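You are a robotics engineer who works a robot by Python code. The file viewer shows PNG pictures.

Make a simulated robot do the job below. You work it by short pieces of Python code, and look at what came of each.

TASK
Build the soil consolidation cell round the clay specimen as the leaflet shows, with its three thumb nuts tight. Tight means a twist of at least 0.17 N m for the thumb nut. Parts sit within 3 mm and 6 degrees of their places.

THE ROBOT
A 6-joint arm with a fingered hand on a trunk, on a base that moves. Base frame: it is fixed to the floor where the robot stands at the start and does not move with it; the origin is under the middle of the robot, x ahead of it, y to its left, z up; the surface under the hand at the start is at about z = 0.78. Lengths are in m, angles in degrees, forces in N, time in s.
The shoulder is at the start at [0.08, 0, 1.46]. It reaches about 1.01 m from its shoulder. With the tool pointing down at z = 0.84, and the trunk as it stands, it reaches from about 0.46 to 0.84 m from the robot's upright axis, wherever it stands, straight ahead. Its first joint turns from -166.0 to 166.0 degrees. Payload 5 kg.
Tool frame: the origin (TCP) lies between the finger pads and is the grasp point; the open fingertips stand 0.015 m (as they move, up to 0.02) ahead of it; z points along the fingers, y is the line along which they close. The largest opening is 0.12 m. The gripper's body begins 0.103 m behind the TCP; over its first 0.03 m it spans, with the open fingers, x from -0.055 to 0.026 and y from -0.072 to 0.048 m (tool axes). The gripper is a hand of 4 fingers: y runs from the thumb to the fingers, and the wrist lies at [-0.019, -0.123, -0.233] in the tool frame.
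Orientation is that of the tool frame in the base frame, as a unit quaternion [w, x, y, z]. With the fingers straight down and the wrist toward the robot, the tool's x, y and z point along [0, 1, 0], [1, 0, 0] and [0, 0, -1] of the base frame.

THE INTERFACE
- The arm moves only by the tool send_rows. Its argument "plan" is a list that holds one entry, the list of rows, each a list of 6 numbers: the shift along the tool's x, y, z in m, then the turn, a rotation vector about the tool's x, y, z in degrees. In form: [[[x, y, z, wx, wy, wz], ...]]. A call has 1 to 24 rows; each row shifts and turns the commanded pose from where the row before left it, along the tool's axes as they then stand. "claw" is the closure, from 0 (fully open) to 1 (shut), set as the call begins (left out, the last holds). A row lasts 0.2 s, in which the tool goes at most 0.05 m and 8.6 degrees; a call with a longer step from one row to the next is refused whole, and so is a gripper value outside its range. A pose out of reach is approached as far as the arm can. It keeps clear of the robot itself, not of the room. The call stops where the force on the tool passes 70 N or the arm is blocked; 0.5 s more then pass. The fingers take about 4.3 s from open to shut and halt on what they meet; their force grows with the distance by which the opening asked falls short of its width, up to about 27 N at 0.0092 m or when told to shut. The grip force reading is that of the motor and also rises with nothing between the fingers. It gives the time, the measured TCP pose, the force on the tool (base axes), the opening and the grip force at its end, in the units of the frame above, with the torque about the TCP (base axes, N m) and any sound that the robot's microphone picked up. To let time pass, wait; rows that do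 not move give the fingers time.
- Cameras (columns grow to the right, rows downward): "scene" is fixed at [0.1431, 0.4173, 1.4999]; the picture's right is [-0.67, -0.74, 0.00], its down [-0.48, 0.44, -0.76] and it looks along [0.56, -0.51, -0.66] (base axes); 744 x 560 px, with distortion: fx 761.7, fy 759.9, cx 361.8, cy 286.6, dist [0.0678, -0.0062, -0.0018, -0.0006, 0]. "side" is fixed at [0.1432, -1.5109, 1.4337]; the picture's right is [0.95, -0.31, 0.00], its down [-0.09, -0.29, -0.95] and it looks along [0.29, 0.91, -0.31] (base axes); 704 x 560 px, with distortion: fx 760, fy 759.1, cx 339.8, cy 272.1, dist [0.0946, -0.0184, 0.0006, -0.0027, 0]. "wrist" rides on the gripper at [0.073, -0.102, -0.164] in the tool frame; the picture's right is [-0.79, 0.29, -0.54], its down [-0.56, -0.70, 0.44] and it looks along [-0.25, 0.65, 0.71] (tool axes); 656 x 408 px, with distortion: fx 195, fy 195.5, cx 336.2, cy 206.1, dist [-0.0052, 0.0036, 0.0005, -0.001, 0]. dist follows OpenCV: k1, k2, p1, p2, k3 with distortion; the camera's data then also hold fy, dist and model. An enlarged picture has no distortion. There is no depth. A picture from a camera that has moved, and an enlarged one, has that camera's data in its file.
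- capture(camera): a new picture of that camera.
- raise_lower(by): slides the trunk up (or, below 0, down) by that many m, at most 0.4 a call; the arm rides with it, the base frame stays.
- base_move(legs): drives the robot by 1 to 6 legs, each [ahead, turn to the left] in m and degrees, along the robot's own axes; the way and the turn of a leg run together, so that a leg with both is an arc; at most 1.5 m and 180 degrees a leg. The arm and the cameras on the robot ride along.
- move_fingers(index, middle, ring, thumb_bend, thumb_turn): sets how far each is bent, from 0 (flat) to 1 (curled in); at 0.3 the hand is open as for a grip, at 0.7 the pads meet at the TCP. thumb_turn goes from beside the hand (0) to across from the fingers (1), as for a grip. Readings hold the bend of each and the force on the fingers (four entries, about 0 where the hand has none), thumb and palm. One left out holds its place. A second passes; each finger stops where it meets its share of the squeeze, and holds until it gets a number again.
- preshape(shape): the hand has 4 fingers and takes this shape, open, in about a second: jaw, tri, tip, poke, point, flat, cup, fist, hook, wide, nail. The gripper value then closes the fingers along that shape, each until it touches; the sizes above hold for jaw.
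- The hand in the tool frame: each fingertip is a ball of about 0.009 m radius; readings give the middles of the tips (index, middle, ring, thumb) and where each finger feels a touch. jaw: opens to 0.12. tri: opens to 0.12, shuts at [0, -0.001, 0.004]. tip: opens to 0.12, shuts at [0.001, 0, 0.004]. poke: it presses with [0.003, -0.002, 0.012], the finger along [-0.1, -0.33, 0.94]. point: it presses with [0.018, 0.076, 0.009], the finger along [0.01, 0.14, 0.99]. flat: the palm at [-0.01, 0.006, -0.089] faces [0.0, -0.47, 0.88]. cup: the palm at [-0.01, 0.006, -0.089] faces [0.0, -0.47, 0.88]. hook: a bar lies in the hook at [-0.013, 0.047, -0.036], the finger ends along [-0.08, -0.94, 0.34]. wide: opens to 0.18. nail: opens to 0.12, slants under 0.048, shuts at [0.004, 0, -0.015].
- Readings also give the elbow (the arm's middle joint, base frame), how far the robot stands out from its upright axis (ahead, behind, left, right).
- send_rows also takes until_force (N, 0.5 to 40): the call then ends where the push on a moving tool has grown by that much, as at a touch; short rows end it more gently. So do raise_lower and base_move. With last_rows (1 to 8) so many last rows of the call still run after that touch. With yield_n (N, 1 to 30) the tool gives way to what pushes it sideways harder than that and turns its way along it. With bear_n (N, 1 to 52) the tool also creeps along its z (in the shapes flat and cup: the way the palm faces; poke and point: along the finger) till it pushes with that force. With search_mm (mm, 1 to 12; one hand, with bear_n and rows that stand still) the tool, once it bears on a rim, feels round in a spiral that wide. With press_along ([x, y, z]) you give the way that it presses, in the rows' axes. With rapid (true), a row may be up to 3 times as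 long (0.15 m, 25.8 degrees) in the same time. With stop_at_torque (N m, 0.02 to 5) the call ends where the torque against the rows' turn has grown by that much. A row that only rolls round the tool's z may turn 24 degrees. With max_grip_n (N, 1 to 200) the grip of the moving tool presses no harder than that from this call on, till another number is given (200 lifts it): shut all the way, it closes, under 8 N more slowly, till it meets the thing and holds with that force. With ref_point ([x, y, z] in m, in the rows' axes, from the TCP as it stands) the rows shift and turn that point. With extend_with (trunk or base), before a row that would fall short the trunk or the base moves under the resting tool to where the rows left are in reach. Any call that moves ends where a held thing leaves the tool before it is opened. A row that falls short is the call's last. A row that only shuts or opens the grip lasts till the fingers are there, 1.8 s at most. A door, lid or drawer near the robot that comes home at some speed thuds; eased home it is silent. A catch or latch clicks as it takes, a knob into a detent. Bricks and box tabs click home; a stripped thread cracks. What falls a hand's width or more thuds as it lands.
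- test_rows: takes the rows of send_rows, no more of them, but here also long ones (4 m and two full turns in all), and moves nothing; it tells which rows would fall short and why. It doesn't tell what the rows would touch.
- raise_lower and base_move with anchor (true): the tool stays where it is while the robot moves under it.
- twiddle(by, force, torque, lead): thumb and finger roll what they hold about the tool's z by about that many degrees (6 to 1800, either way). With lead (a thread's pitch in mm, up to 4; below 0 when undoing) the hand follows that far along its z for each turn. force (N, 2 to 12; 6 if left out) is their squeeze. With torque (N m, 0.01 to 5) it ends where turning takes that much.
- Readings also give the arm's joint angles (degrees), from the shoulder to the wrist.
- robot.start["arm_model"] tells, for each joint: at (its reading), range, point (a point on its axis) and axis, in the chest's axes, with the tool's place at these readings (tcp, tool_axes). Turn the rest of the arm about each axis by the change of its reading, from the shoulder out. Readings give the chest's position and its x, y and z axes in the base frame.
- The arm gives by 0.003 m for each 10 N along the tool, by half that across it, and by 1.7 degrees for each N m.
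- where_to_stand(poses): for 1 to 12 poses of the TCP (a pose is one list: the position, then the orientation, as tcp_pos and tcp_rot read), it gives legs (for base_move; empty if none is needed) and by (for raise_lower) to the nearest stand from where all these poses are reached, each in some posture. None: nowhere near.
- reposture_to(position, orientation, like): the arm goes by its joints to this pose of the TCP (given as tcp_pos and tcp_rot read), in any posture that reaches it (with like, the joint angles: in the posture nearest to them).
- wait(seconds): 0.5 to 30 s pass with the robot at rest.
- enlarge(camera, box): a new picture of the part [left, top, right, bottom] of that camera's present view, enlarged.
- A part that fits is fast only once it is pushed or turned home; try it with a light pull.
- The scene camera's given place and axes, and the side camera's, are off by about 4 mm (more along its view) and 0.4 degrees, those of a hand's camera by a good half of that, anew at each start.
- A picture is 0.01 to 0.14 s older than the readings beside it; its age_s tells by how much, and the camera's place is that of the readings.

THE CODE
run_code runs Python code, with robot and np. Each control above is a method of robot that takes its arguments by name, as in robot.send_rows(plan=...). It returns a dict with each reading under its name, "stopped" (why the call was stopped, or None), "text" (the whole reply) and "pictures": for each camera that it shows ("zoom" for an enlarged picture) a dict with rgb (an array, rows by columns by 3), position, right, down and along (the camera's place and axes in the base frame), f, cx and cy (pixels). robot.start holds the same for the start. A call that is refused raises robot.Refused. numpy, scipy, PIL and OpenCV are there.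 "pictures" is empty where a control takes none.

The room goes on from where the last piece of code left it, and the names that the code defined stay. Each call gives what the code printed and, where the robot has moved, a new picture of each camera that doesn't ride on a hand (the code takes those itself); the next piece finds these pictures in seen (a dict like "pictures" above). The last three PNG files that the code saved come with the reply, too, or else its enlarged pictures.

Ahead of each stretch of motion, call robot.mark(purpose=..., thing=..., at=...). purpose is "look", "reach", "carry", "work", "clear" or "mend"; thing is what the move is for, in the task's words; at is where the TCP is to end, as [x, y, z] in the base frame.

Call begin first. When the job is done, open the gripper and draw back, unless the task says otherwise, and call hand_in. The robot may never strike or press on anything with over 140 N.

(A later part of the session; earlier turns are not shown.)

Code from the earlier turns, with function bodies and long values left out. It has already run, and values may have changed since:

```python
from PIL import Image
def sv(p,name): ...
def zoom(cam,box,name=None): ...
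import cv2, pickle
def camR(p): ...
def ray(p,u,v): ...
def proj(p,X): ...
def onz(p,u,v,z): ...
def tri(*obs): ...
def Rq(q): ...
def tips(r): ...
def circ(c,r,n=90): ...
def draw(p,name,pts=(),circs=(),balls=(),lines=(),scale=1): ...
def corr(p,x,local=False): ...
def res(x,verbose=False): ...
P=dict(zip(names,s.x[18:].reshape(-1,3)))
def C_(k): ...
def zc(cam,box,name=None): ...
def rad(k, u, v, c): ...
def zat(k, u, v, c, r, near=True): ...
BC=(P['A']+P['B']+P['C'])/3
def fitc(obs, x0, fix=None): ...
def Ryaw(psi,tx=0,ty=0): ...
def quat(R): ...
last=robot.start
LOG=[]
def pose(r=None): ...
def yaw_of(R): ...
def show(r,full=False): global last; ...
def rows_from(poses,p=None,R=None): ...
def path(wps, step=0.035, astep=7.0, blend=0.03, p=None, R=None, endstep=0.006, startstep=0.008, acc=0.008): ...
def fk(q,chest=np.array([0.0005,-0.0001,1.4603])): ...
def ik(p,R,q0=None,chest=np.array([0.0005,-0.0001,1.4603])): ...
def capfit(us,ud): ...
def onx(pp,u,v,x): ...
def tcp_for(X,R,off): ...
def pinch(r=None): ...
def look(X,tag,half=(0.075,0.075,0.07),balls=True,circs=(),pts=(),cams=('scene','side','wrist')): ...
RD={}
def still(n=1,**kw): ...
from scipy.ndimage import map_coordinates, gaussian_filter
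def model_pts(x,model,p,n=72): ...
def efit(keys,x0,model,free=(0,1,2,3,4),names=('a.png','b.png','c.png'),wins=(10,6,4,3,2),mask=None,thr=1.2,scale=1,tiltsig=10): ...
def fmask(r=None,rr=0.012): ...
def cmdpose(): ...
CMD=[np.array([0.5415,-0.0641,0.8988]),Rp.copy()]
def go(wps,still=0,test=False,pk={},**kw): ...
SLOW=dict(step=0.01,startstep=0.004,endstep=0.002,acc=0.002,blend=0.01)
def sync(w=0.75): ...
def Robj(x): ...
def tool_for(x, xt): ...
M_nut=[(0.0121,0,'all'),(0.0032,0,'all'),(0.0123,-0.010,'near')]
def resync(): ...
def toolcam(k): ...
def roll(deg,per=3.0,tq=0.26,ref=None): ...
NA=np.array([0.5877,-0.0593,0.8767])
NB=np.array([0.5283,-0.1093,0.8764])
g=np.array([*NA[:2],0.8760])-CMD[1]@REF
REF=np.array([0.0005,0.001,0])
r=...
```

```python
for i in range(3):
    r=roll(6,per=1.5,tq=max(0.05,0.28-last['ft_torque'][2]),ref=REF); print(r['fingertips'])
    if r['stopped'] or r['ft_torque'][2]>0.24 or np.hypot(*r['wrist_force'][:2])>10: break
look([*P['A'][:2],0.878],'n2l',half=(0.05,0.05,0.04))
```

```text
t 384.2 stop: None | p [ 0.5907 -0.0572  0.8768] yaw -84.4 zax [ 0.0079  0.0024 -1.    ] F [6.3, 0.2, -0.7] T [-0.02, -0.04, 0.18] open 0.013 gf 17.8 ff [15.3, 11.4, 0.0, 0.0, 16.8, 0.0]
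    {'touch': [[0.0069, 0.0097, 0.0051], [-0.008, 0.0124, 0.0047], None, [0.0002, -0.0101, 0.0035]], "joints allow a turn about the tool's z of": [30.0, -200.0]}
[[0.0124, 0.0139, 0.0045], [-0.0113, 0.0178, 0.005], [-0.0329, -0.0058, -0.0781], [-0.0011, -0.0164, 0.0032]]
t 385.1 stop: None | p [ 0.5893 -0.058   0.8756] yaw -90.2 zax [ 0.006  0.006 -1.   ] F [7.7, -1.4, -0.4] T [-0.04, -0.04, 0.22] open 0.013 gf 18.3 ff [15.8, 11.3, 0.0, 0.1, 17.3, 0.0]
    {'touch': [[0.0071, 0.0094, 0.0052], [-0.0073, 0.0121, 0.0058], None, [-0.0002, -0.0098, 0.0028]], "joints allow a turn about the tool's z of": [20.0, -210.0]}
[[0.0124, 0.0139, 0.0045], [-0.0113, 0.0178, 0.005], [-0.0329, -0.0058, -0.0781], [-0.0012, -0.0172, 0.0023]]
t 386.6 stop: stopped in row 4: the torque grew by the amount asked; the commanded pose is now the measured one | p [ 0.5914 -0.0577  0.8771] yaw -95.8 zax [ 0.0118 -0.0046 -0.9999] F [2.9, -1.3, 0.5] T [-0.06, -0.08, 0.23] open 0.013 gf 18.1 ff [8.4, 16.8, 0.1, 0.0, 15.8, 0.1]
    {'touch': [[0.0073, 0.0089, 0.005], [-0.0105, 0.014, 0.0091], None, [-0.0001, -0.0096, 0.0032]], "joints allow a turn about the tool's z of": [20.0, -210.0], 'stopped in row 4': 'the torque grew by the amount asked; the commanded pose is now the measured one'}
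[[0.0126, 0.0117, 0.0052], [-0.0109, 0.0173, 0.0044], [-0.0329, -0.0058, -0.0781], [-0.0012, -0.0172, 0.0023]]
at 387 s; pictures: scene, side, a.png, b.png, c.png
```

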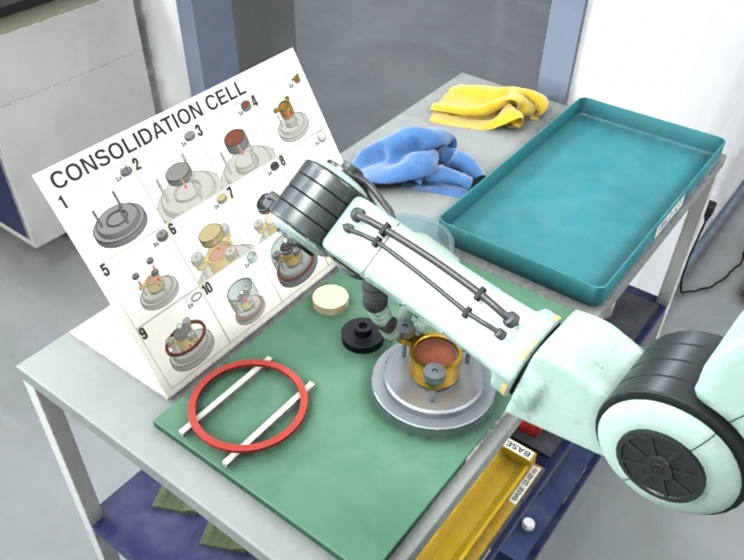

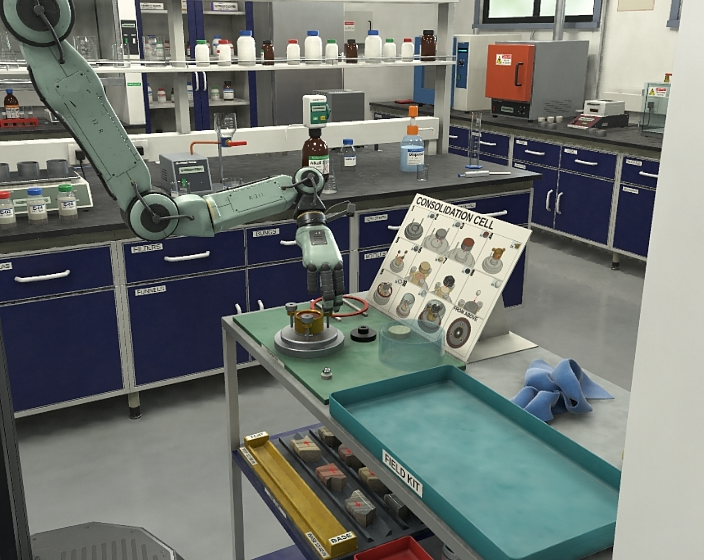

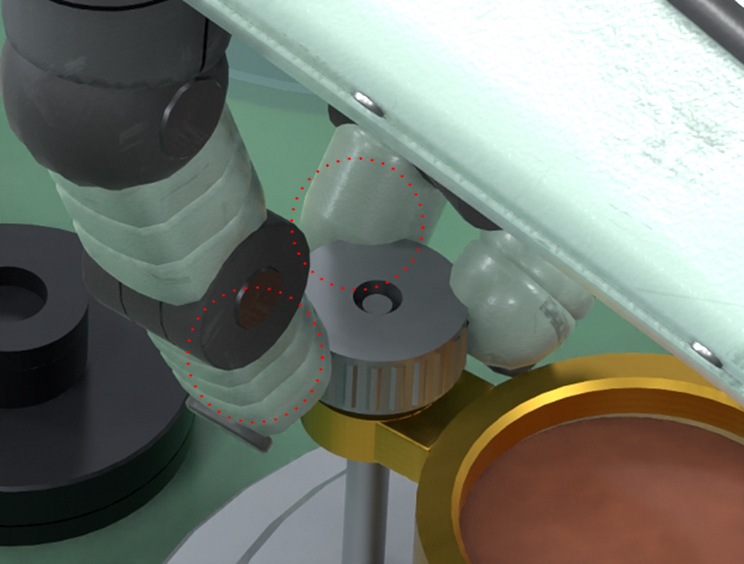

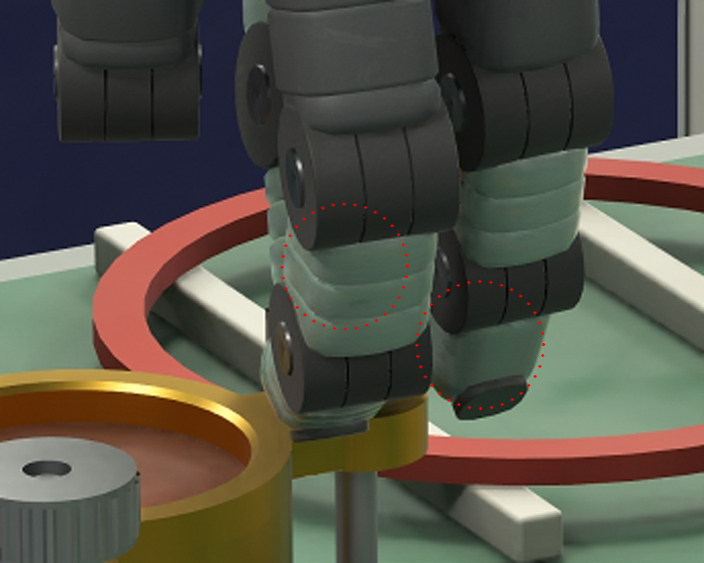

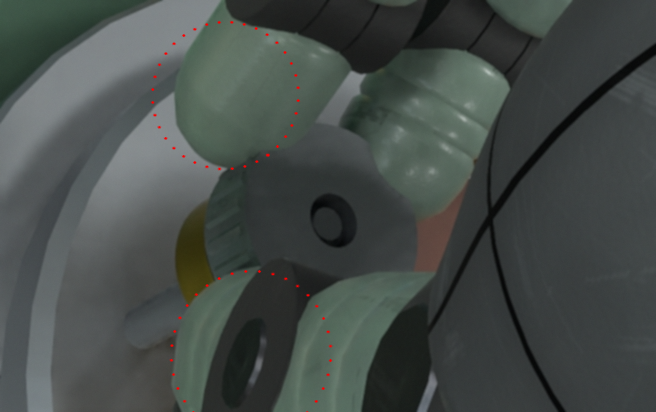

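```python
def nut_torque(r,N):
    d=N[:2]-((pose(r)[0]+cmdpose()[0])/2)[:2]; F=r['wrist_force']; return r['ft_torque'][2]-(d[0]*F[1]-d[1]*F[0])
def tighten(N,maxdeg=36,goal=0.28):
    done=0
    while done<maxdeg:
        t=nut_torque(last,N); st=12 if (t<0.1 and done+12<=maxdeg) else 6
        r=roll(st,per=2.0,tq=max(0.06,goal+0.03-t),ref=REF); done+=st; t=nut_torque(r,N); print('  >> turned',done,'nut torque %.3f'%t)
        if r['stopped'] or t>goal-0.01 or np.hypot(*r['wrist_force'][:2])>12: break
    return r
resync()
r=still(1,claw=0.72)
R1=Ryaw(-52); g=np.array([*NA[:2],0.8765])-R1@REF
r=go([(g,R1)],pk=dict(startstep=0.015,endstep=0.015,acc=0.012))
r=still(4,claw=1.0,max_grip_n=20); print(r['fingertips'])
look([*P['A'][:2],0.878],'n2m',half=(0.05,0.05,0.04),cams=('side','scene'))
r=tighten(NA)
look([*P['A'][:2],0.878],'n2n',half=(0.05,0.05,0.04))
```

```text
t 388.0 stop: None | p [ 0.59   -0.0572  0.8766] yaw -96.2 zax [ 0.0099 -0.0025 -0.9999] F [-0.5, 0.6, 0.0] T [0.04, 0.03, -0.02] open 0.0363 gf 0.1 ff [0.0, 0.0, 0.0, 0.0, 0.0, 0.0]
    {'mean force': [1.59, -0.73, -0.59], "joints allow a turn about the tool's z of": [20.0, -210.0]}
t 390.2 stop: None | p [ 0.585  -0.0593  0.8767] yaw -52.3 zax [ 0.0006 -0.0019 -1.    ] F [0.2, 0.7, 0.0] T [-0.02, 0.04, -0.02] open 0.0342 gf 0.0 ff [0.1, 0.0, 0.0, 0.0, 0.0, 0.1]
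    {"joints allow a turn about the tool's z of": [60.0, -170.0]}
    err mm [-1.7 -0.5  0.2] deg [-0.11 -0.04 -0.3 ]
t 392.3 stop: None | p [ 0.5852 -0.059   0.8767] yaw -52.3 zax [ 0.0006 -0.0019 -1.    ] F [-0.1, -0.4, 0.1] T [-0.01, -0.02, 0.0] open 0.0165 gf 14.5 ff [5.4, 5.7, 0.1, 0.0, 11.2, 0.0]
    {'mean force': [0.08, -0.31, 0.29], 'touch': [[0.0082, 0.0125, 0.0044], [-0.007, 0.0097, 0.0036], None, [0.0, -0.0104, 0.0027]], "joints allow a turn about the tool's z of": [60.0, -170.0]}
[[0.0116, 0.0169, 0.0046], [-0.0121, 0.0158, 0.0059], [-0.0331, -0.0063, -0.077], [0.0002, -0.0186, 0.003]]
t 393.9 stop: None | p [ 0.5862 -0.058   0.8768] yaw -64.1 zax [ 0.0039  0.0009 -1.    ] F [0.0, -0.1, 0.1] T [-0.08, -0.01, 0.06] open 0.0162 gf 20.3 ff [9.0, 9.9, 0.0, 0.1, 15.9, 0.1]
    {'touch': [[0.0093, 0.01, 0.0046], [-0.0083, 0.0101, 0.0051], None, [-0.0017, -0.0107, 0.0035]], "joints allow a turn about the tool's z of": [50.0, -180.0]}
  >> turned 12 nut torque 0.060
t 395.4 stop: None | p [ 0.584  -0.0584  0.8769] yaw -76.0 zax [ 0.004   0.0005 -1.    ] F [-1.1, 1.2, 0.7] T [-0.05, -0.04, 0.16] open 0.0145 gf 20.1 ff [12.5, 9.6, 0.1, 0.0, 17.7, 0.0]
    {'touch': [[0.0078, 0.0124, 0.0049], [-0.0063, 0.0097, 0.0042], None, [-0.0001, -0.0101, 0.0028]], "joints allow a turn about the tool's z of": [40.0, -190.0]}
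  >> turned 24 nut torque 0.157
t 396.2 stop: None | p [ 0.5839 -0.0584  0.8768] yaw -82.2 zax [ 0.0019  0.0021 -1.    ] F [-3.8, 1.1, 0.8] T [-0.09, -0.02, 0.14] open 0.0158 gf 20.2 ff [12.8, 10.4, 0.0, 0.0, 17.9, 0.0]
    {'touch': [[0.0074, 0.0113, 0.0031], [-0.0063, 0.0094, 0.0039], None, [-0.0006, -0.0102, 0.0028]], "joints allow a turn about the tool's z of": [30.0, -200.0]}
  >> turned 30 nut torque 0.140
t 397.0 stop: None | p [ 0.585  -0.0587  0.8747] yaw -87.9 zax [-0.006  -0.0001 -1.    ] F [-2.0, 1.0, -0.3] T [0.04, 0.03, 0.19] open 0.0158 gf 20.0 ff [13.1, 10.1, 0.1, 0.1, 18.5, 0.0]
    {'touch': [[0.0078, 0.012, 0.0037], [-0.0072, 0.0092, 0.0036], None, [-0.0001, -0.011, 0.0025]], "joints allow a turn about the tool's z of": [20.0, -200.0]}
  >> turned 36 nut torque 0.189
at 397 s; pictures: scene, side, a.png, b.png, c.png
```

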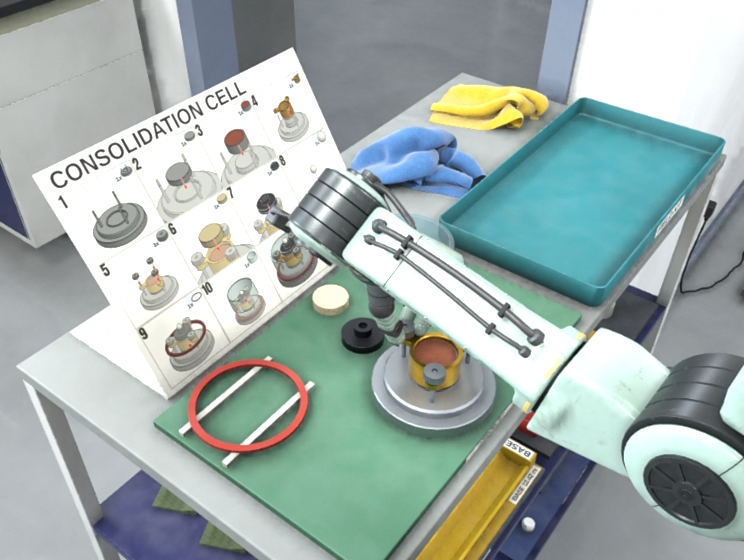

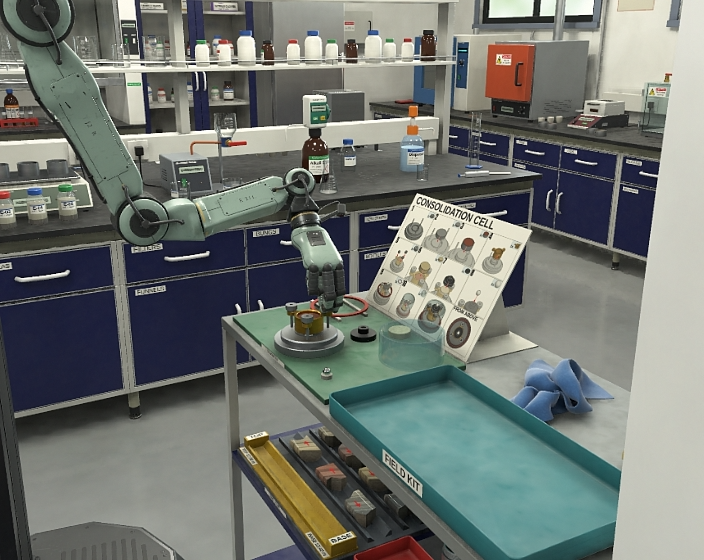

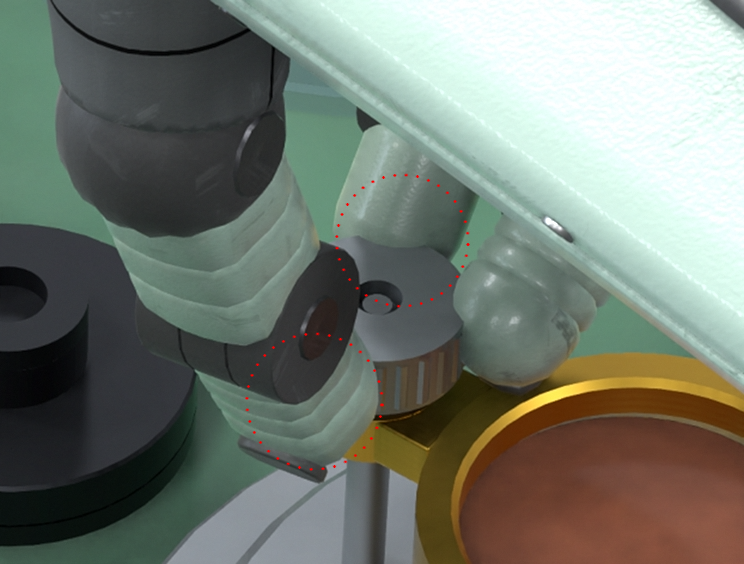

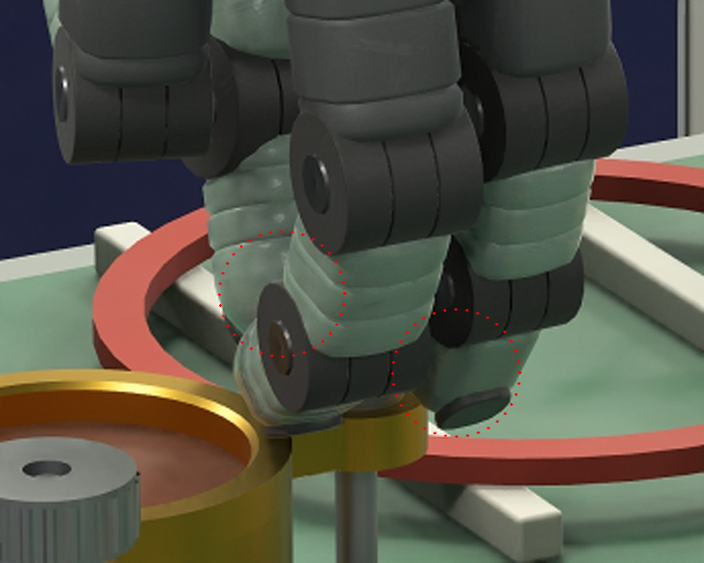

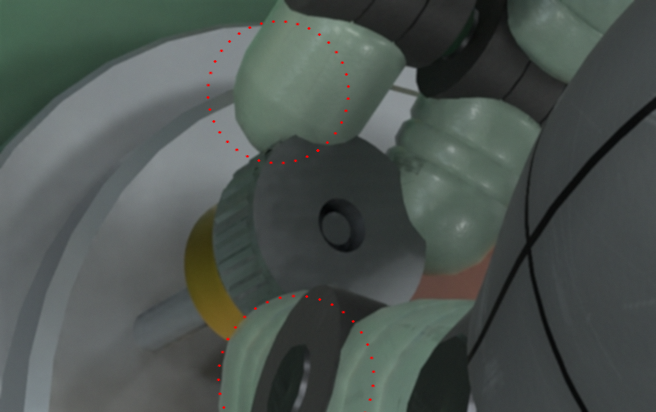

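```python
def unwrap(k,N,a0,a1,rr=0.0125,nz=50):
    p=C_(k); a=np.radians(np.arange(a0,a1,0.2)); zs=N[2]+np.linspace(0.001,-0.011,nz)
    X=np.array([[N[0]+rr*np.cos(t),N[1]+rr*np.sin(t),z] for z in zs for t in a]); U=proj(p,X); im=np.asarray(p['rgb'],float)
    I=np.stack([map_coordinates(im[...,c],[U[:,1],U[:,0]],order=3) for c in range(3)],-1).reshape(nz,len(a),3)
    return I
def strip(keys,N,a0,a1,name,gain=1.6):
    rows=[]
    for k in keys:
        I=np.clip(unwrap(k,N,a0,a1)*gain,0,255).astype(np.uint8).copy(); I=np.hstack([np.zeros((I.shape[0],90,3),np.uint8),I]); cv2.putText(I,k,(2,30),0,0.55,(255,255,0),1); rows+=[I,np.zeros((3,I.shape[1],3),np.uint8)]
    Image.fromarray(np.vstack(rows)).save(name)
strip(['sc_n2'+c for c in 'eghijklmn'],NA,50,220,'a.png'); strip(['si_n2'+c for c in 'efghijklmn'],NA,170,340,'b.png',2.2)
```

```text
at 397 s; pictures: a.png, b.png
```

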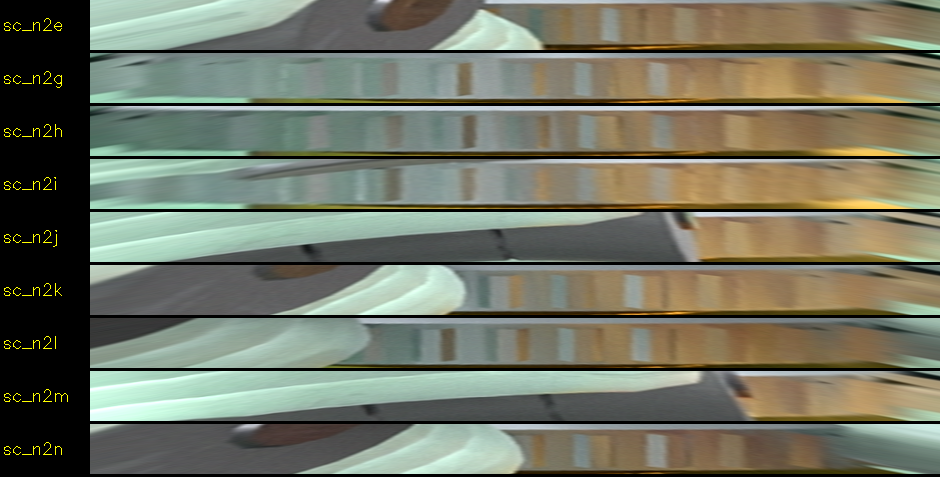

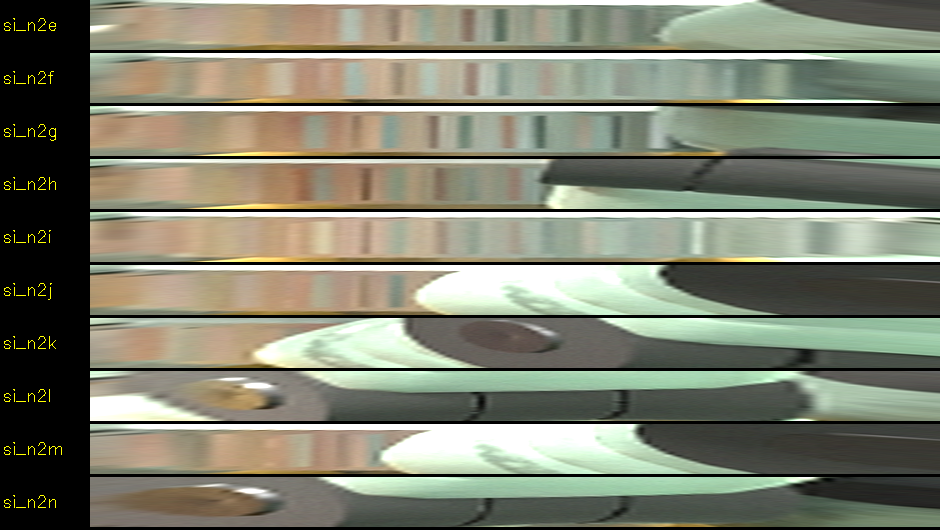

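```python
print([l['fingertips'] for l in LOG[-5:]])
for i in range(3): r=show(robot.wait(seconds=0.5))
look([*P['A'][:2],0.878],'n2o',half=(0.05,0.05,0.04),cams=('scene','side'))
x=efit(['sc_n2o','si_n2o'],NA,M_nut,mask=fmask(rr=0.009),wins=(3,2),free=(2,),names=(None,None))
strip(['sc_n2'+c for c in 'iklno'],NA,50,220,'a.png')
look([*BC[:2],0.852],'k11',half=(0.07,0.075,0.07),cams=('side',))
```

```text
[[[0.0116, 0.0169, 0.0046], [-0.0121, 0.0158, 0.0059], [-0.0331, -0.0063, -0.077], [0.0002, -0.0186, 0.003]], [[0.012, 0.0159, 0.0042], [-0.0112, 0.0152, 0.0054], [-0.0327, -0.0048, -0.0779], [-0.0016, -0.0183, 0.0027]], [[0.0121, 0.016, 0.0054], [-0.0107, 0.0138, 0.0044], [-0.0327, -0.0048, -0.0779], [-0.0023, -0.017, 0.0025]], [[0.0124, 0.0164, 0.0048], [-0.0109, 0.0131, 0.0036], [-0.0327, -0.0048, -0.0779], [-0.0006, -0.0162, 0.003]], [[0.0124, 0.0164, 0.0048], [-0.0112, 0.0135, 0.0044], [-0.0327, -0.0048, -0.0779], [-0.0023, -0.0168, 0.0025]]]
t 397.5 stop: None | p [ 0.5849 -0.0587  0.8747] yaw -87.7 zax [-0.004   0.0019 -1.    ] F [-2.0, 0.7, 0.4] T [-0.02, -0.02, 0.2] open 0.0157 gf 20.0 ff [13.5, 9.9, 0.0, 0.0, 18.5, 0.1]
    {'mean force': [-1.71, 1.12, 0.12], 'touch': [[0.0084, 0.0116, 0.0042], [-0.007, 0.0089, 0.0045], None, [-0.0002, -0.011, 0.0037]]}
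t 398.0 stop: None | p [ 0.5849 -0.0587  0.8748] yaw -87.7 zax [-0.004   0.0019 -1.    ] F [-2.1, 0.3, -0.1] T [0.0, 0.01, 0.18] open 0.0157 gf 20.1 ff [13.2, 9.9, 0.1, 0.1, 18.6, 0.1]
    {'mean force': [-1.78, 1.28, 0.11], 'touch': [[0.0081, 0.012, 0.0048], [-0.0065, 0.0086, 0.0037], None, [-0.0001, -0.0107, 0.0027]]}
t 398.5 stop: None | p [ 0.5849 -0.0587  0.8748] yaw -87.7 zax [-0.004   0.0019 -1.    ] F [-1.1, 0.9, 0.2] T [0.0, -0.04, 0.21] open 0.0158 gf 20.1 ff [13.3, 9.0, 0.0, 0.0, 18.7, 0.0]
    {'mean force': [-2.28, 1.19, -0.26], 'touch': [[0.0072, 0.0129, 0.004], [-0.007, 0.0085, 0.0044], None, [-0.0007, -0.0109, 0.0027]]}
fit [ 0.5877 -0.0593  0.8765] tilt [0. 0. 0.] n [42, 25] med res 0.59
at 398 s; pictures: scene, side, a.png, b.png
```

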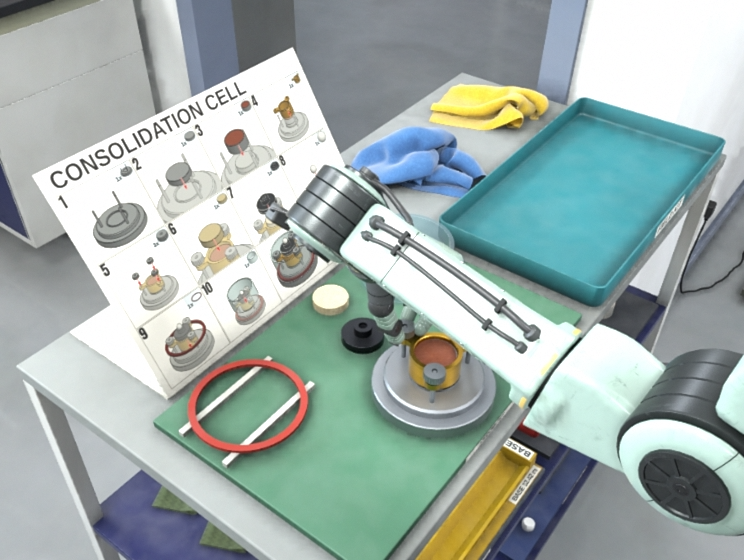

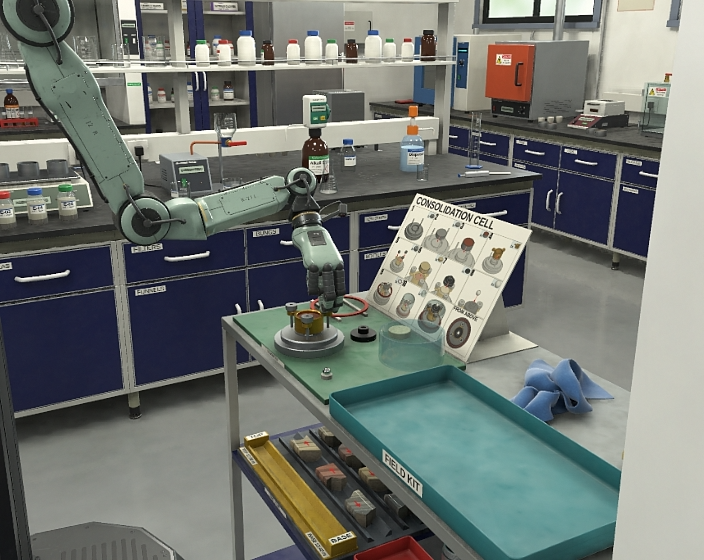

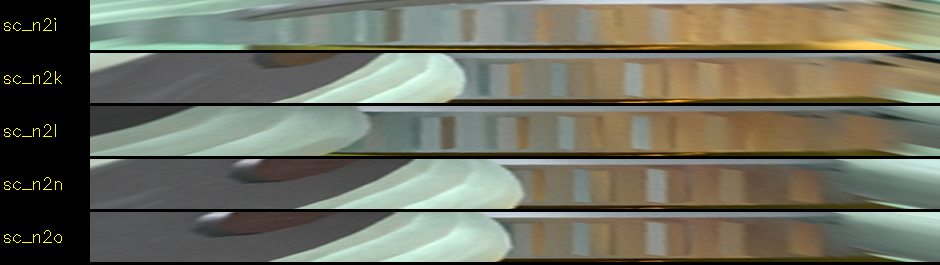

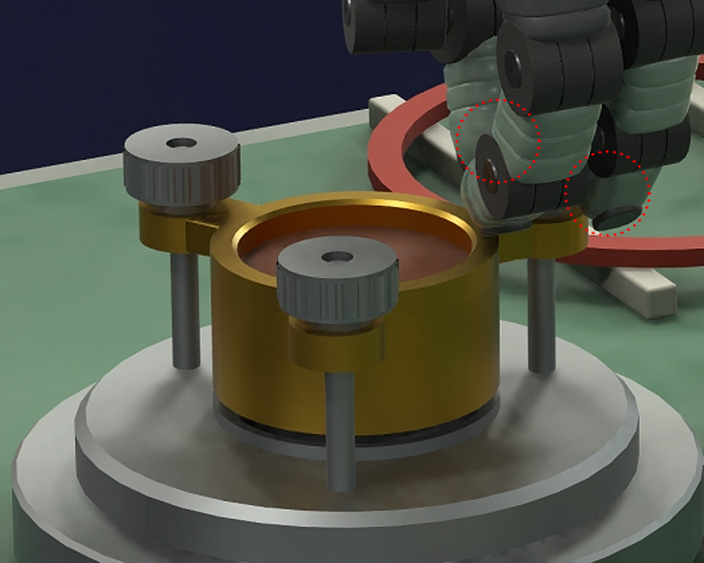

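```python
r=still(1,claw=0.72)
R1=Ryaw(-35); g=CMD[0]+CMD[1]@REF-R1@REF+[0.0005,0,0.0015]
r=go([(CMD[0]+[0,0,0.0015],Ryaw(-78)),(g,R1)],pk=dict(startstep=0.015,endstep=0.015,acc=0.012))
r=still(4,claw=1.0,max_grip_n=22); print(r['fingertips'])
r=roll(36,per=3.0,tq=0.29,ref=REF); print(nut_torque(r,NA))
look([*P['A'][:2],0.878],'n2p',half=(0.05,0.05,0.04))
keys=['sc_n2o','sc_n2p']
for c in 'qr':
    if r['stopped'] or np.hypot(*r['wrist_force'][:2])>9 or r['ft_torque'][2]>0.265: break
    r=roll(14,per=2.0,tq=max(0.06,0.31-r['ft_torque'][2]),ref=REF); print(nut_torque(r,NA),r['fingertips'])
    look([*P['A'][:2],0.878],'n2'+c,half=(0.05,0.05,0.04)); keys.append('sc_n2'+c)
strip(keys,NA,50,220,'c.png')
```

```text
t 400.0 stop: None | p [ 0.5854 -0.0588  0.875 ] yaw -88.1 zax [-0.004   0.0019 -1.    ] F [0.5, 0.3, -0.2] T [0.04, 0.0, 0.0] open 0.0361 gf 0.2 ff [0.0, 0.0, 0.0, 0.0, 0.0, 0.0]
    {'mean force': [-0.82, 0.34, -0.55], "joints allow a turn about the tool's z of": [20.0, -200.0]}
t 402.4 stop: None | p [ 0.5858 -0.0586  0.8773] yaw -35.2 zax [-0.0036  0.0026 -1.    ] F [0.0, 0.0, -0.1] T [0.0, 0.0, 0.0] open 0.0361 gf 0.1 ff [0.0, 0.0, 0.0, 0.0, 0.0, 0.0]
    {"joints allow a turn about the tool's z of": [80.0, -150.0]}
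    err mm [-0.8  1.  -0.7] deg [ 0.15  0.21 -0.23]
t 404.6 stop: None | p [ 0.5861 -0.0589  0.877 ] yaw -35.2 zax [-0.0027  0.0009 -1.    ] F [2.2, -0.2, 0.3] T [0.0, -0.02, 0.01] open 0.0172 gf 15.7 ff [6.8, 8.4, 0.0, 0.0, 12.4, 0.0]
    {'mean force': [0.55, -0.17, 0.42], 'touch': [[0.0068, 0.0115, 0.0039], [-0.0073, 0.0111, 0.0053], None, [-0.0005, -0.011, 0.0035]], "joints allow a turn about the tool's z of": [80.0, -150.0]}
[[0.0111, 0.0159, 0.0035], [-0.0112, 0.0154, 0.0048], [-0.0329, -0.0073, -0.076], [0.0014, -0.0175, 0.0031]]
t 408.3 stop: None | p [ 0.5832 -0.0592  0.8782] yaw -70.9 zax [-0.0016 -0.0023 -1.    ] F [-6.8, -2.5, 0.3] T [-0.03, 0.0, 0.15] open 0.015 gf 22.0 ff [14.8, 6.7, 0.1, 0.0, 21.3, 0.0]
    {'touch': [[0.009, 0.0117, 0.0051], [-0.006, 0.0089, 0.0034], None, [0.0014, -0.0104, 0.0019]], "joints allow a turn about the tool's z of": [40.0, -190.0]}
0.16116008653003264
t 410.4 stop: None | p [ 0.5843 -0.0576  0.8778] yaw -84.8 zax [ 0.0001 -0.002  -1.    ] F [-3.9, 2.1, -0.7] T [0.0, 0.08, 0.19] open 0.0147 gf 21.8 ff [13.8, 8.0, 0.0, 0.0, 19.0, 0.0]
    {'touch': [[0.0078, 0.0116, 0.005], [-0.0064, 0.0087, 0.0032], None, [0.0039, -0.0115, 0.0025]], "joints allow a turn about the tool's z of": [30.0, -200.0]}
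0.1894546398363358 [[0.0116, 0.0169, 0.0047], [-0.013, 0.0117, 0.0033], [-0.033, -0.0056, -0.0778], [0.0044, -0.0187, 0.0032]]
t 412.0 stop: None | p [ 0.5867 -0.0588  0.8772] yaw -99.1 zax [-0.0023 -0.0038 -1.    ] F [-0.4, -0.1, 1.3] T [-0.03, 0.06, 0.11] open 0.0147 gf 22.2 ff [13.6, 14.7, 0.0, 0.1, 18.6, 0.1]
    {'touch': [[0.0082, 0.0113, 0.0038], [-0.0082, 0.0086, 0.0051], None, [0.0038, -0.0099, 0.0031]], "joints allow a turn about the tool's z of": [10.0, -220.0]}
0.11034588316359303 [[0.0111, 0.0154, 0.0035], [-0.0114, 0.0136, 0.0047], [-0.033, -0.0056, -0.0778], [0.005, -0.0169, 0.0036]]
at 412 s; pictures: scene, side, a.png, b.png, c.png
```

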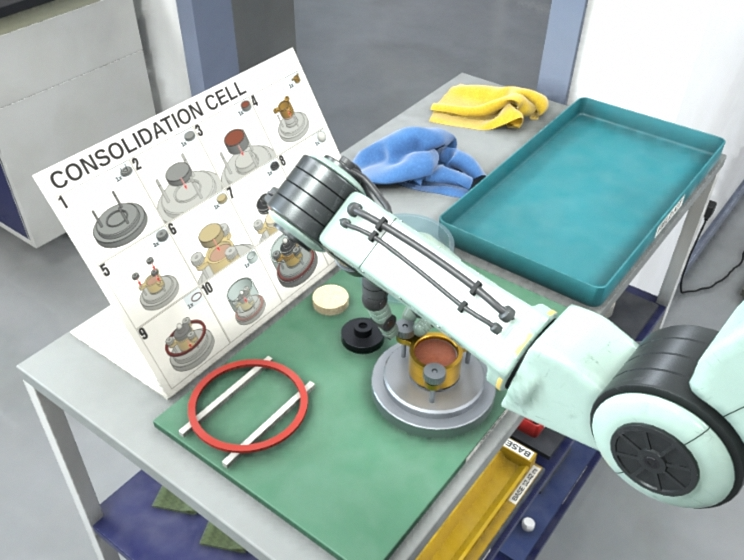

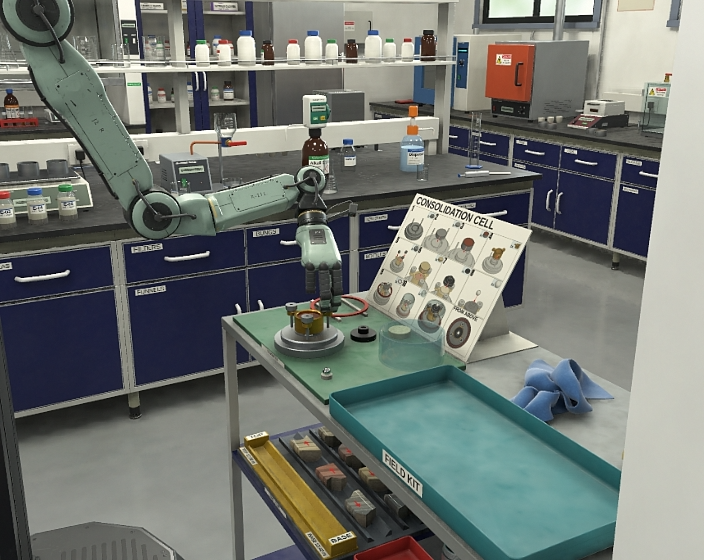

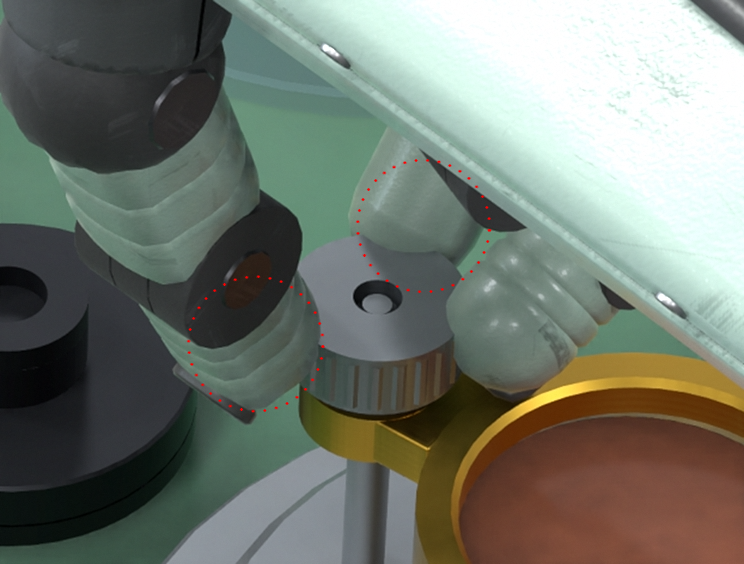

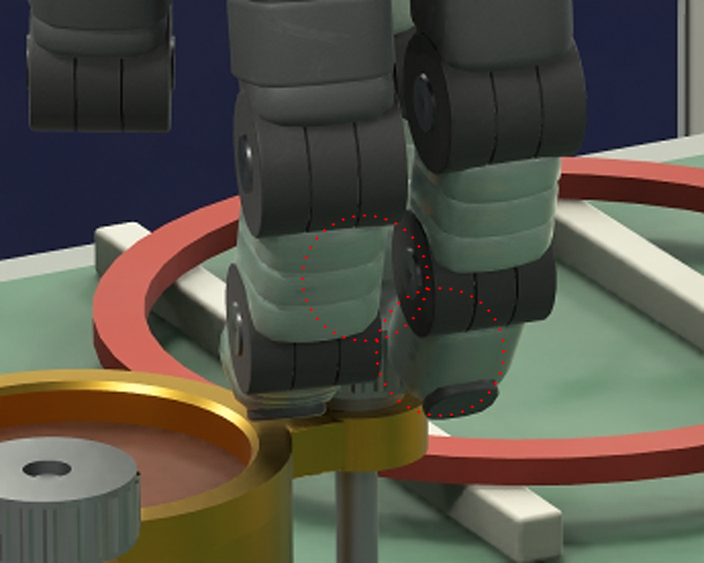

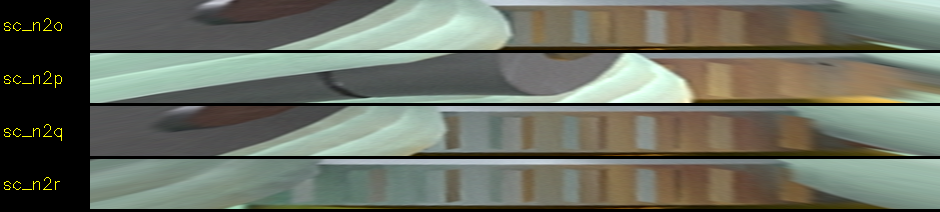

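```python
def edgez(k,N,rr,a0,a1,dz=0,w=0.0008):
    p=C_(k); a=np.radians(np.arange(a0,a1,0.5)); zs=np.linspace(-w,w,65); im=np.asarray(p['rgb'],float)
    X=np.array([[N[0]+rr*np.cos(t),N[1]+rr*np.sin(t),N[2]+dz+z] for z in zs for t in a]); U=proj(p,X)
    I=np.stack([map_coordinates(im[...,c],[U[:,1],U[:,0]],order=3) for c in range(3)],-1).reshape(len(zs),len(a),3).mean(1)
    G=np.linalg.norm(np.gradient(I,axis=0),axis=1); G=np.clip(G-0.4*G.max(),0,None)
    return 1e3*(G*zs).sum()/G.sum()
for c in 'eghiklnoqr':
    k='sc_n2'+c; print(k,RD[k]['wrist_force'],'front %.3f'%edgez(k,NA,0.0121,150,180),'hole front %.3f'%edgez(k,NA,0.0032,130,190,w=0.0006),'hole back %.3f'%edgez(k,NA,0.0032,-90,-30),'stud %.3f'%edgez(k,NA,0.002,-90,-20,dz=-0.002,w=0.0006))
```

```text
sc_n2e [-0.1, 0.1, -0.6] front -0.177 hole front -0.122 hole back 0.167 stud 0.470
sc_n2g [20.3, -11.9, -0.6] front -0.574 hole front -0.471 hole back -0.164 stud 0.325
sc_n2h [0.5, -1.2, -0.7] front -0.442 hole front -0.357 hole back -0.092 stud 0.238
sc_n2i [1.2, 0.1, 0.1] front -0.319 hole front 0.355 hole back -0.475 stud 0.312
sc_n2k [5.7, 1.5, -0.3] front -0.612 hole front -0.519 hole back -0.261 stud 0.256
sc_n2l [2.9, -1.3, 0.5] front -0.669 hole front -0.551 hole back -0.327 stud 0.227
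sc_n2n [-2.0, 1.0, -0.3] front -0.685 hole front -0.560 hole back -0.345 stud 0.237
sc_n2o [-1.1, 0.9, 0.2] front -0.681 hole front -0.559 hole back -0.338 stud 0.253
sc_n2q [-3.9, 2.1, -0.7] front -0.657 hole front -0.548 hole back -0.314 stud 0.265
sc_n2r [-0.4, -0.1, 1.3] front -0.653 hole front -0.547 hole back -0.312 stud 0.276
at 412 s; pictures: none, as the robot has not moved
```

```python
robot.mark(purpose='reach',thing='first thumb nut',at=[0.528,-0.109,0.877])
r=still(1,claw=0.70)
R1=Ryaw(-8); g=np.array([*NB[:2],0.8770])-R1@REF
r=go([([*CMD[0][:2],0.908],None),([*g[:2],0.908],R1),([*g[:2],0.898],R1)],pk=dict(step=0.02,startstep=0.004,endstep=0.004,acc=0.005,blend=0.01),still=1)
sync(0.5)
look([*P['B'][:2],0.878],'n1i',half=(0.05,0.05,0.04))
r=go([(g+[0,0,0.015],None),(g,None)],pk=SLOW,until_force=3)
assert not r['stopped']
robot.mark(purpose='work',thing='first thumb nut',at=[0.528,-0.109,0.877])
r=still(7,claw=1.0,max_grip_n=26); print(r['fingertips'])
look([*P['B'][:2],0.878],'n1j',half=(0.05,0.05,0.04))
```

```text
t 413.4 stop: None | p [ 0.5864 -0.0587  0.8772] yaw -99.2 zax [ 0.0017 -0.0041 -1.    ] F [0.1, 0.6, 0.1] T [-0.02, 0.02, 0.02] open 0.0367 gf 0.0 ff [0.1, 0.0, 0.0, 0.0, 0.0, 0.1]
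    {'mean force': [0.24, 0.23, 0.08], "joints allow a turn about the tool's z of": [10.0, -220.0]}
t 417.5 stop: None | p [ 0.5248 -0.1095  0.8983] yaw -8.4 zax [ 0.0028 -0.0002 -1.    ] F [0.3, 0.8, -0.3] T [-0.01, 0.01, 0.0] open 0.036 gf 0.1 ff [0.0, 0.0, 0.0, 0.0, 0.0, 0.0]
    {"joints allow a turn about the tool's z of": [100.0, -90.0]}
    err mm [-2.4  0.2  0.3] deg [-0.01 -0.16 -0.35]
t 419.0 stop: None | p [ 0.5274 -0.1082  0.8777] yaw -8.4 zax [ 0.0028 -0.0002 -1.    ] F [0.5, 0.7, -0.2] T [0.01, 0.01, -0.05] open 0.036 gf 0.1 ff [0.0, 0.0, 0.1, 0.1, 0.0, 0.1]
    {"joints allow a turn about the tool's z of": [100.0, -100.0]}
    err mm [0.2 1.5 0.7] deg [-0.01 -0.16 -0.44]
t 421.5 stop: None | p [ 0.527  -0.1077  0.8774] yaw -8.4 zax [ 0.0028 -0.0002 -1.    ] F [-1.6, 1.8, 0.2] T [-0.01, 0.03, 0.09] open 0.0131 gf 26.2 ff [12.3, 16.1, 0.0, 0.0, 24.8, 0.0]
    {'mean force': [-0.48, 0.58, 0.22], 'touch': [[0.0059, 0.0096, 0.0041], [-0.0076, 0.0106, 0.005], None, [-0.0004, -0.0111, 0.0028]], "joints allow a turn about the tool's z of": [100.0, -100.0]}
[[0.0107, 0.0141, 0.0047], [-0.0123, 0.0143, 0.0049], [-0.0325, -0.0056, -0.0779], [0.0011, -0.0177, 0.0028]]
at 422 s; pictures: scene, side, a.png, b.png, c.png
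```

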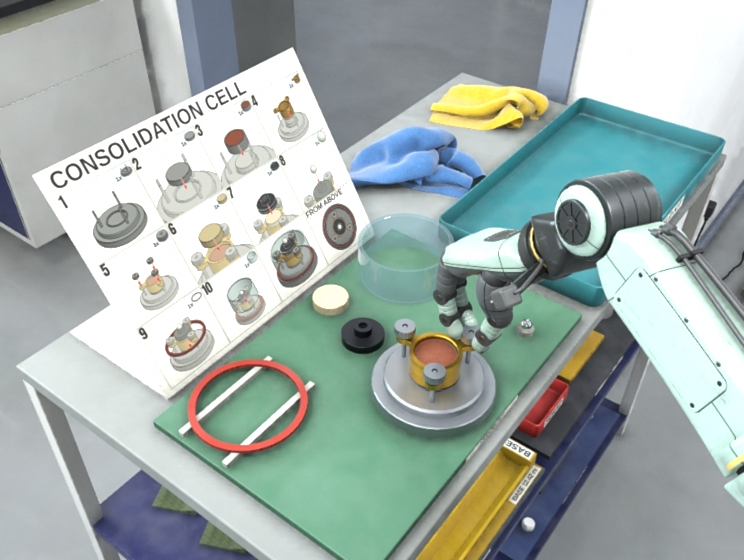

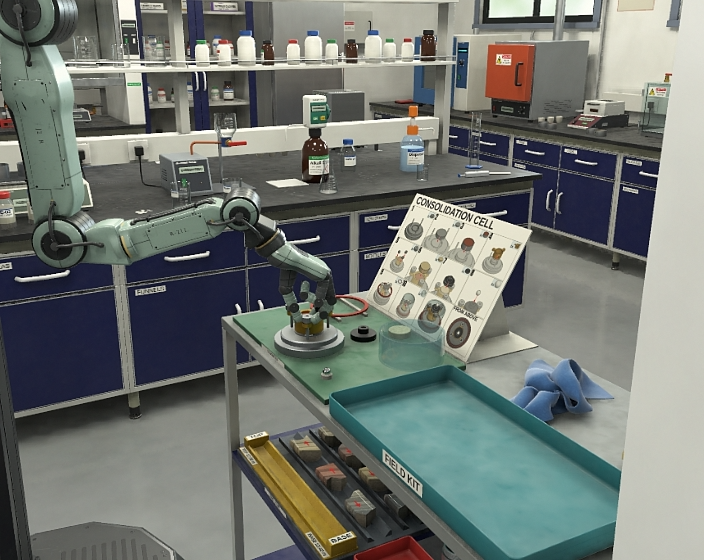

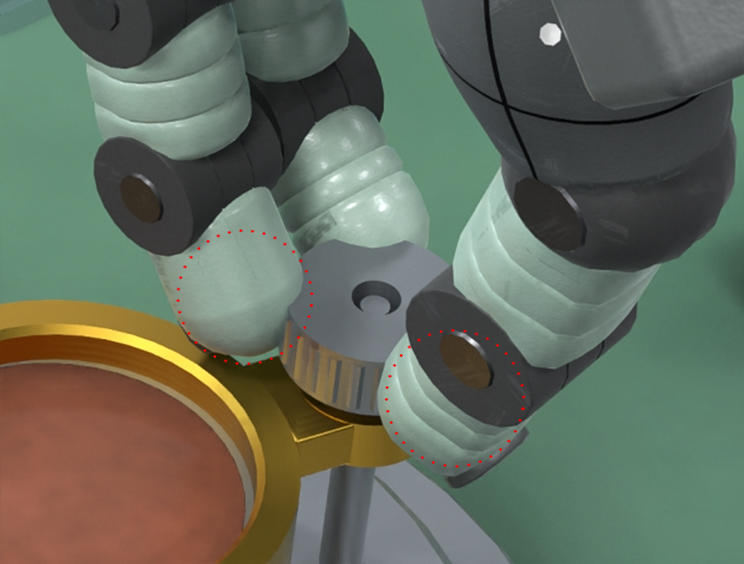

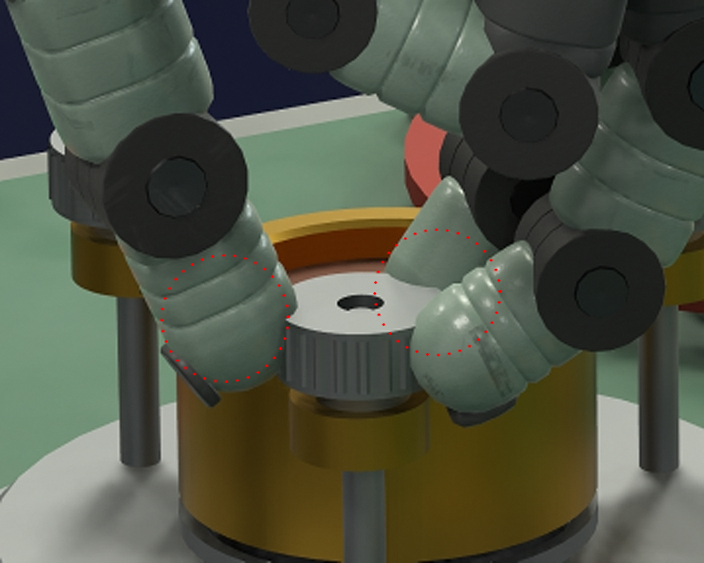

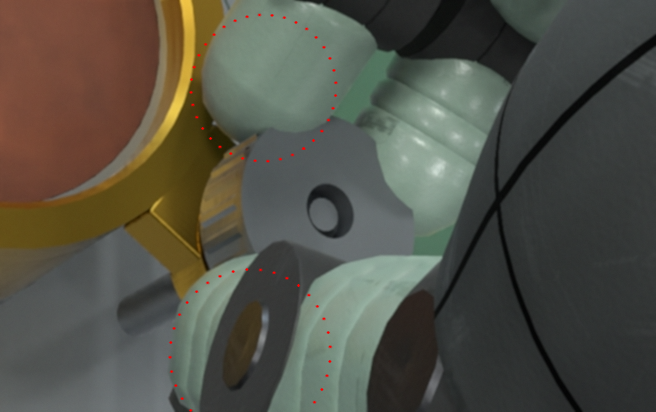

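```python
def stroke(N,tag,n,goal=0.28,step=10):
    ks=[]
    for i in range(n):
        t=nut_torque(last,N)
        r=roll(step,per=2.5,tq=max(0.08,goal+0.05-t),ref=REF); t=nut_torque(r,N); print('  >> nut torque %.3f'%t,r['fingertips'][3])
        look([*N[:2],0.878],tag+str(i),half=(0.05,0.05,0.04),cams=('scene','side')); ks.append(tag+str(i))
        if r['stopped'] or t>goal or np.hypot(*r['wrist_force'][:2])>11: break
    return ks
ks=['n1i','n1j']+stroke(NB,'n1k',5)
strip(['si_'+k for k in ks],NB,170,340,'c.png',2.2); strip(['sc_'+k for k in ks],NB,50,220,'a.png')
```

```text
t 422.6 stop: None | p [ 0.5285 -0.1074  0.8776] yaw -17.8 zax [ 0.0044  0.0007 -1.    ] F [-0.4, 1.3, 0.2] T [-0.02, -0.02, 0.11] open 0.0124 gf 26.1 ff [12.9, 16.9, 0.0, 0.0, 26.1, 0.0]
    {'touch': [[0.0073, 0.0092, 0.0039], [-0.008, 0.0112, 0.0054], None, [-0.0011, -0.0111, 0.0034]], "joints allow a turn about the tool's z of": [90.0, -110.0]}
  >> nut torque 0.111 [-0.0009, -0.0172, 0.0033]
t 423.6 stop: None | p [ 0.5288 -0.1074  0.8777] yaw -28.0 zax [ 0.001  -0.0017 -1.    ] F [0.2, 1.7, 0.6] T [0.01, 0.0, 0.1] open 0.0123 gf 25.7 ff [13.6, 15.7, 0.0, 0.0, 25.2, 0.0]
    {'touch': [[0.0069, 0.0089, 0.0051], [-0.0095, 0.0105, 0.0054], None, [-0.0018, -0.0111, 0.0022]], "joints allow a turn about the tool's z of": [80.0, -120.0]}
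  >> nut torque 0.100 [-0.0009, -0.0172, 0.0033]
t 424.6 stop: None | p [ 0.5276 -0.107   0.8758] yaw -38.0 zax [ 0.0035 -0.0027 -1.    ] F [0.6, 0.0, 0.0] T [-0.05, -0.07, 0.15] open 0.0123 gf 25.9 ff [13.3, 16.2, 0.0, 0.0, 24.8, 0.0]
    {'touch': [[0.0076, 0.0085, 0.0037], [-0.0093, 0.0111, 0.0047], None, [-0.0014, -0.0109, 0.0024]], "joints allow a turn about the tool's z of": [70.0, -130.0]}
  >> nut torque 0.149 [-0.0009, -0.0172, 0.0033]
t 425.6 stop: None | p [ 0.5275 -0.1072  0.8758] yaw -48.1 zax [ 0.0044 -0.0004 -1.    ] F [1.6, -0.7, 0.9] T [-0.03, -0.06, 0.18] open 0.0123 gf 26.0 ff [15.0, 16.1, 0.0, 0.0, 23.9, 0.0]
    {'touch': [[0.0069, 0.0096, 0.0036], [-0.0095, 0.0106, 0.0046], None, [-0.0014, -0.0106, 0.0027]], "joints allow a turn about the tool's z of": [60.0, -140.0]}
  >> nut torque 0.177 [-0.0007, -0.0176, 0.003]
t 426.8 stop: None | p [ 0.5278 -0.1072  0.876 ] yaw -58.2 zax [ 0.0038  0.0011 -1.    ] F [2.2, -1.0, -0.6] T [-0.1, -0.07, 0.19] open 0.0123 gf 26.3 ff [14.7, 16.2, 0.0, 0.1, 24.0, 0.0]
    {'touch': [[0.0075, 0.0102, 0.0038], [-0.0091, 0.011, 0.005], None, [-0.0004, -0.011, 0.0031]], "joints allow a turn about the tool's z of": [50.0, -150.0]}
  >> nut torque 0.188 [-0.0008, -0.0178, 0.003]
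at 427 s; pictures: scene, side, b.png, c.png, a.png
```

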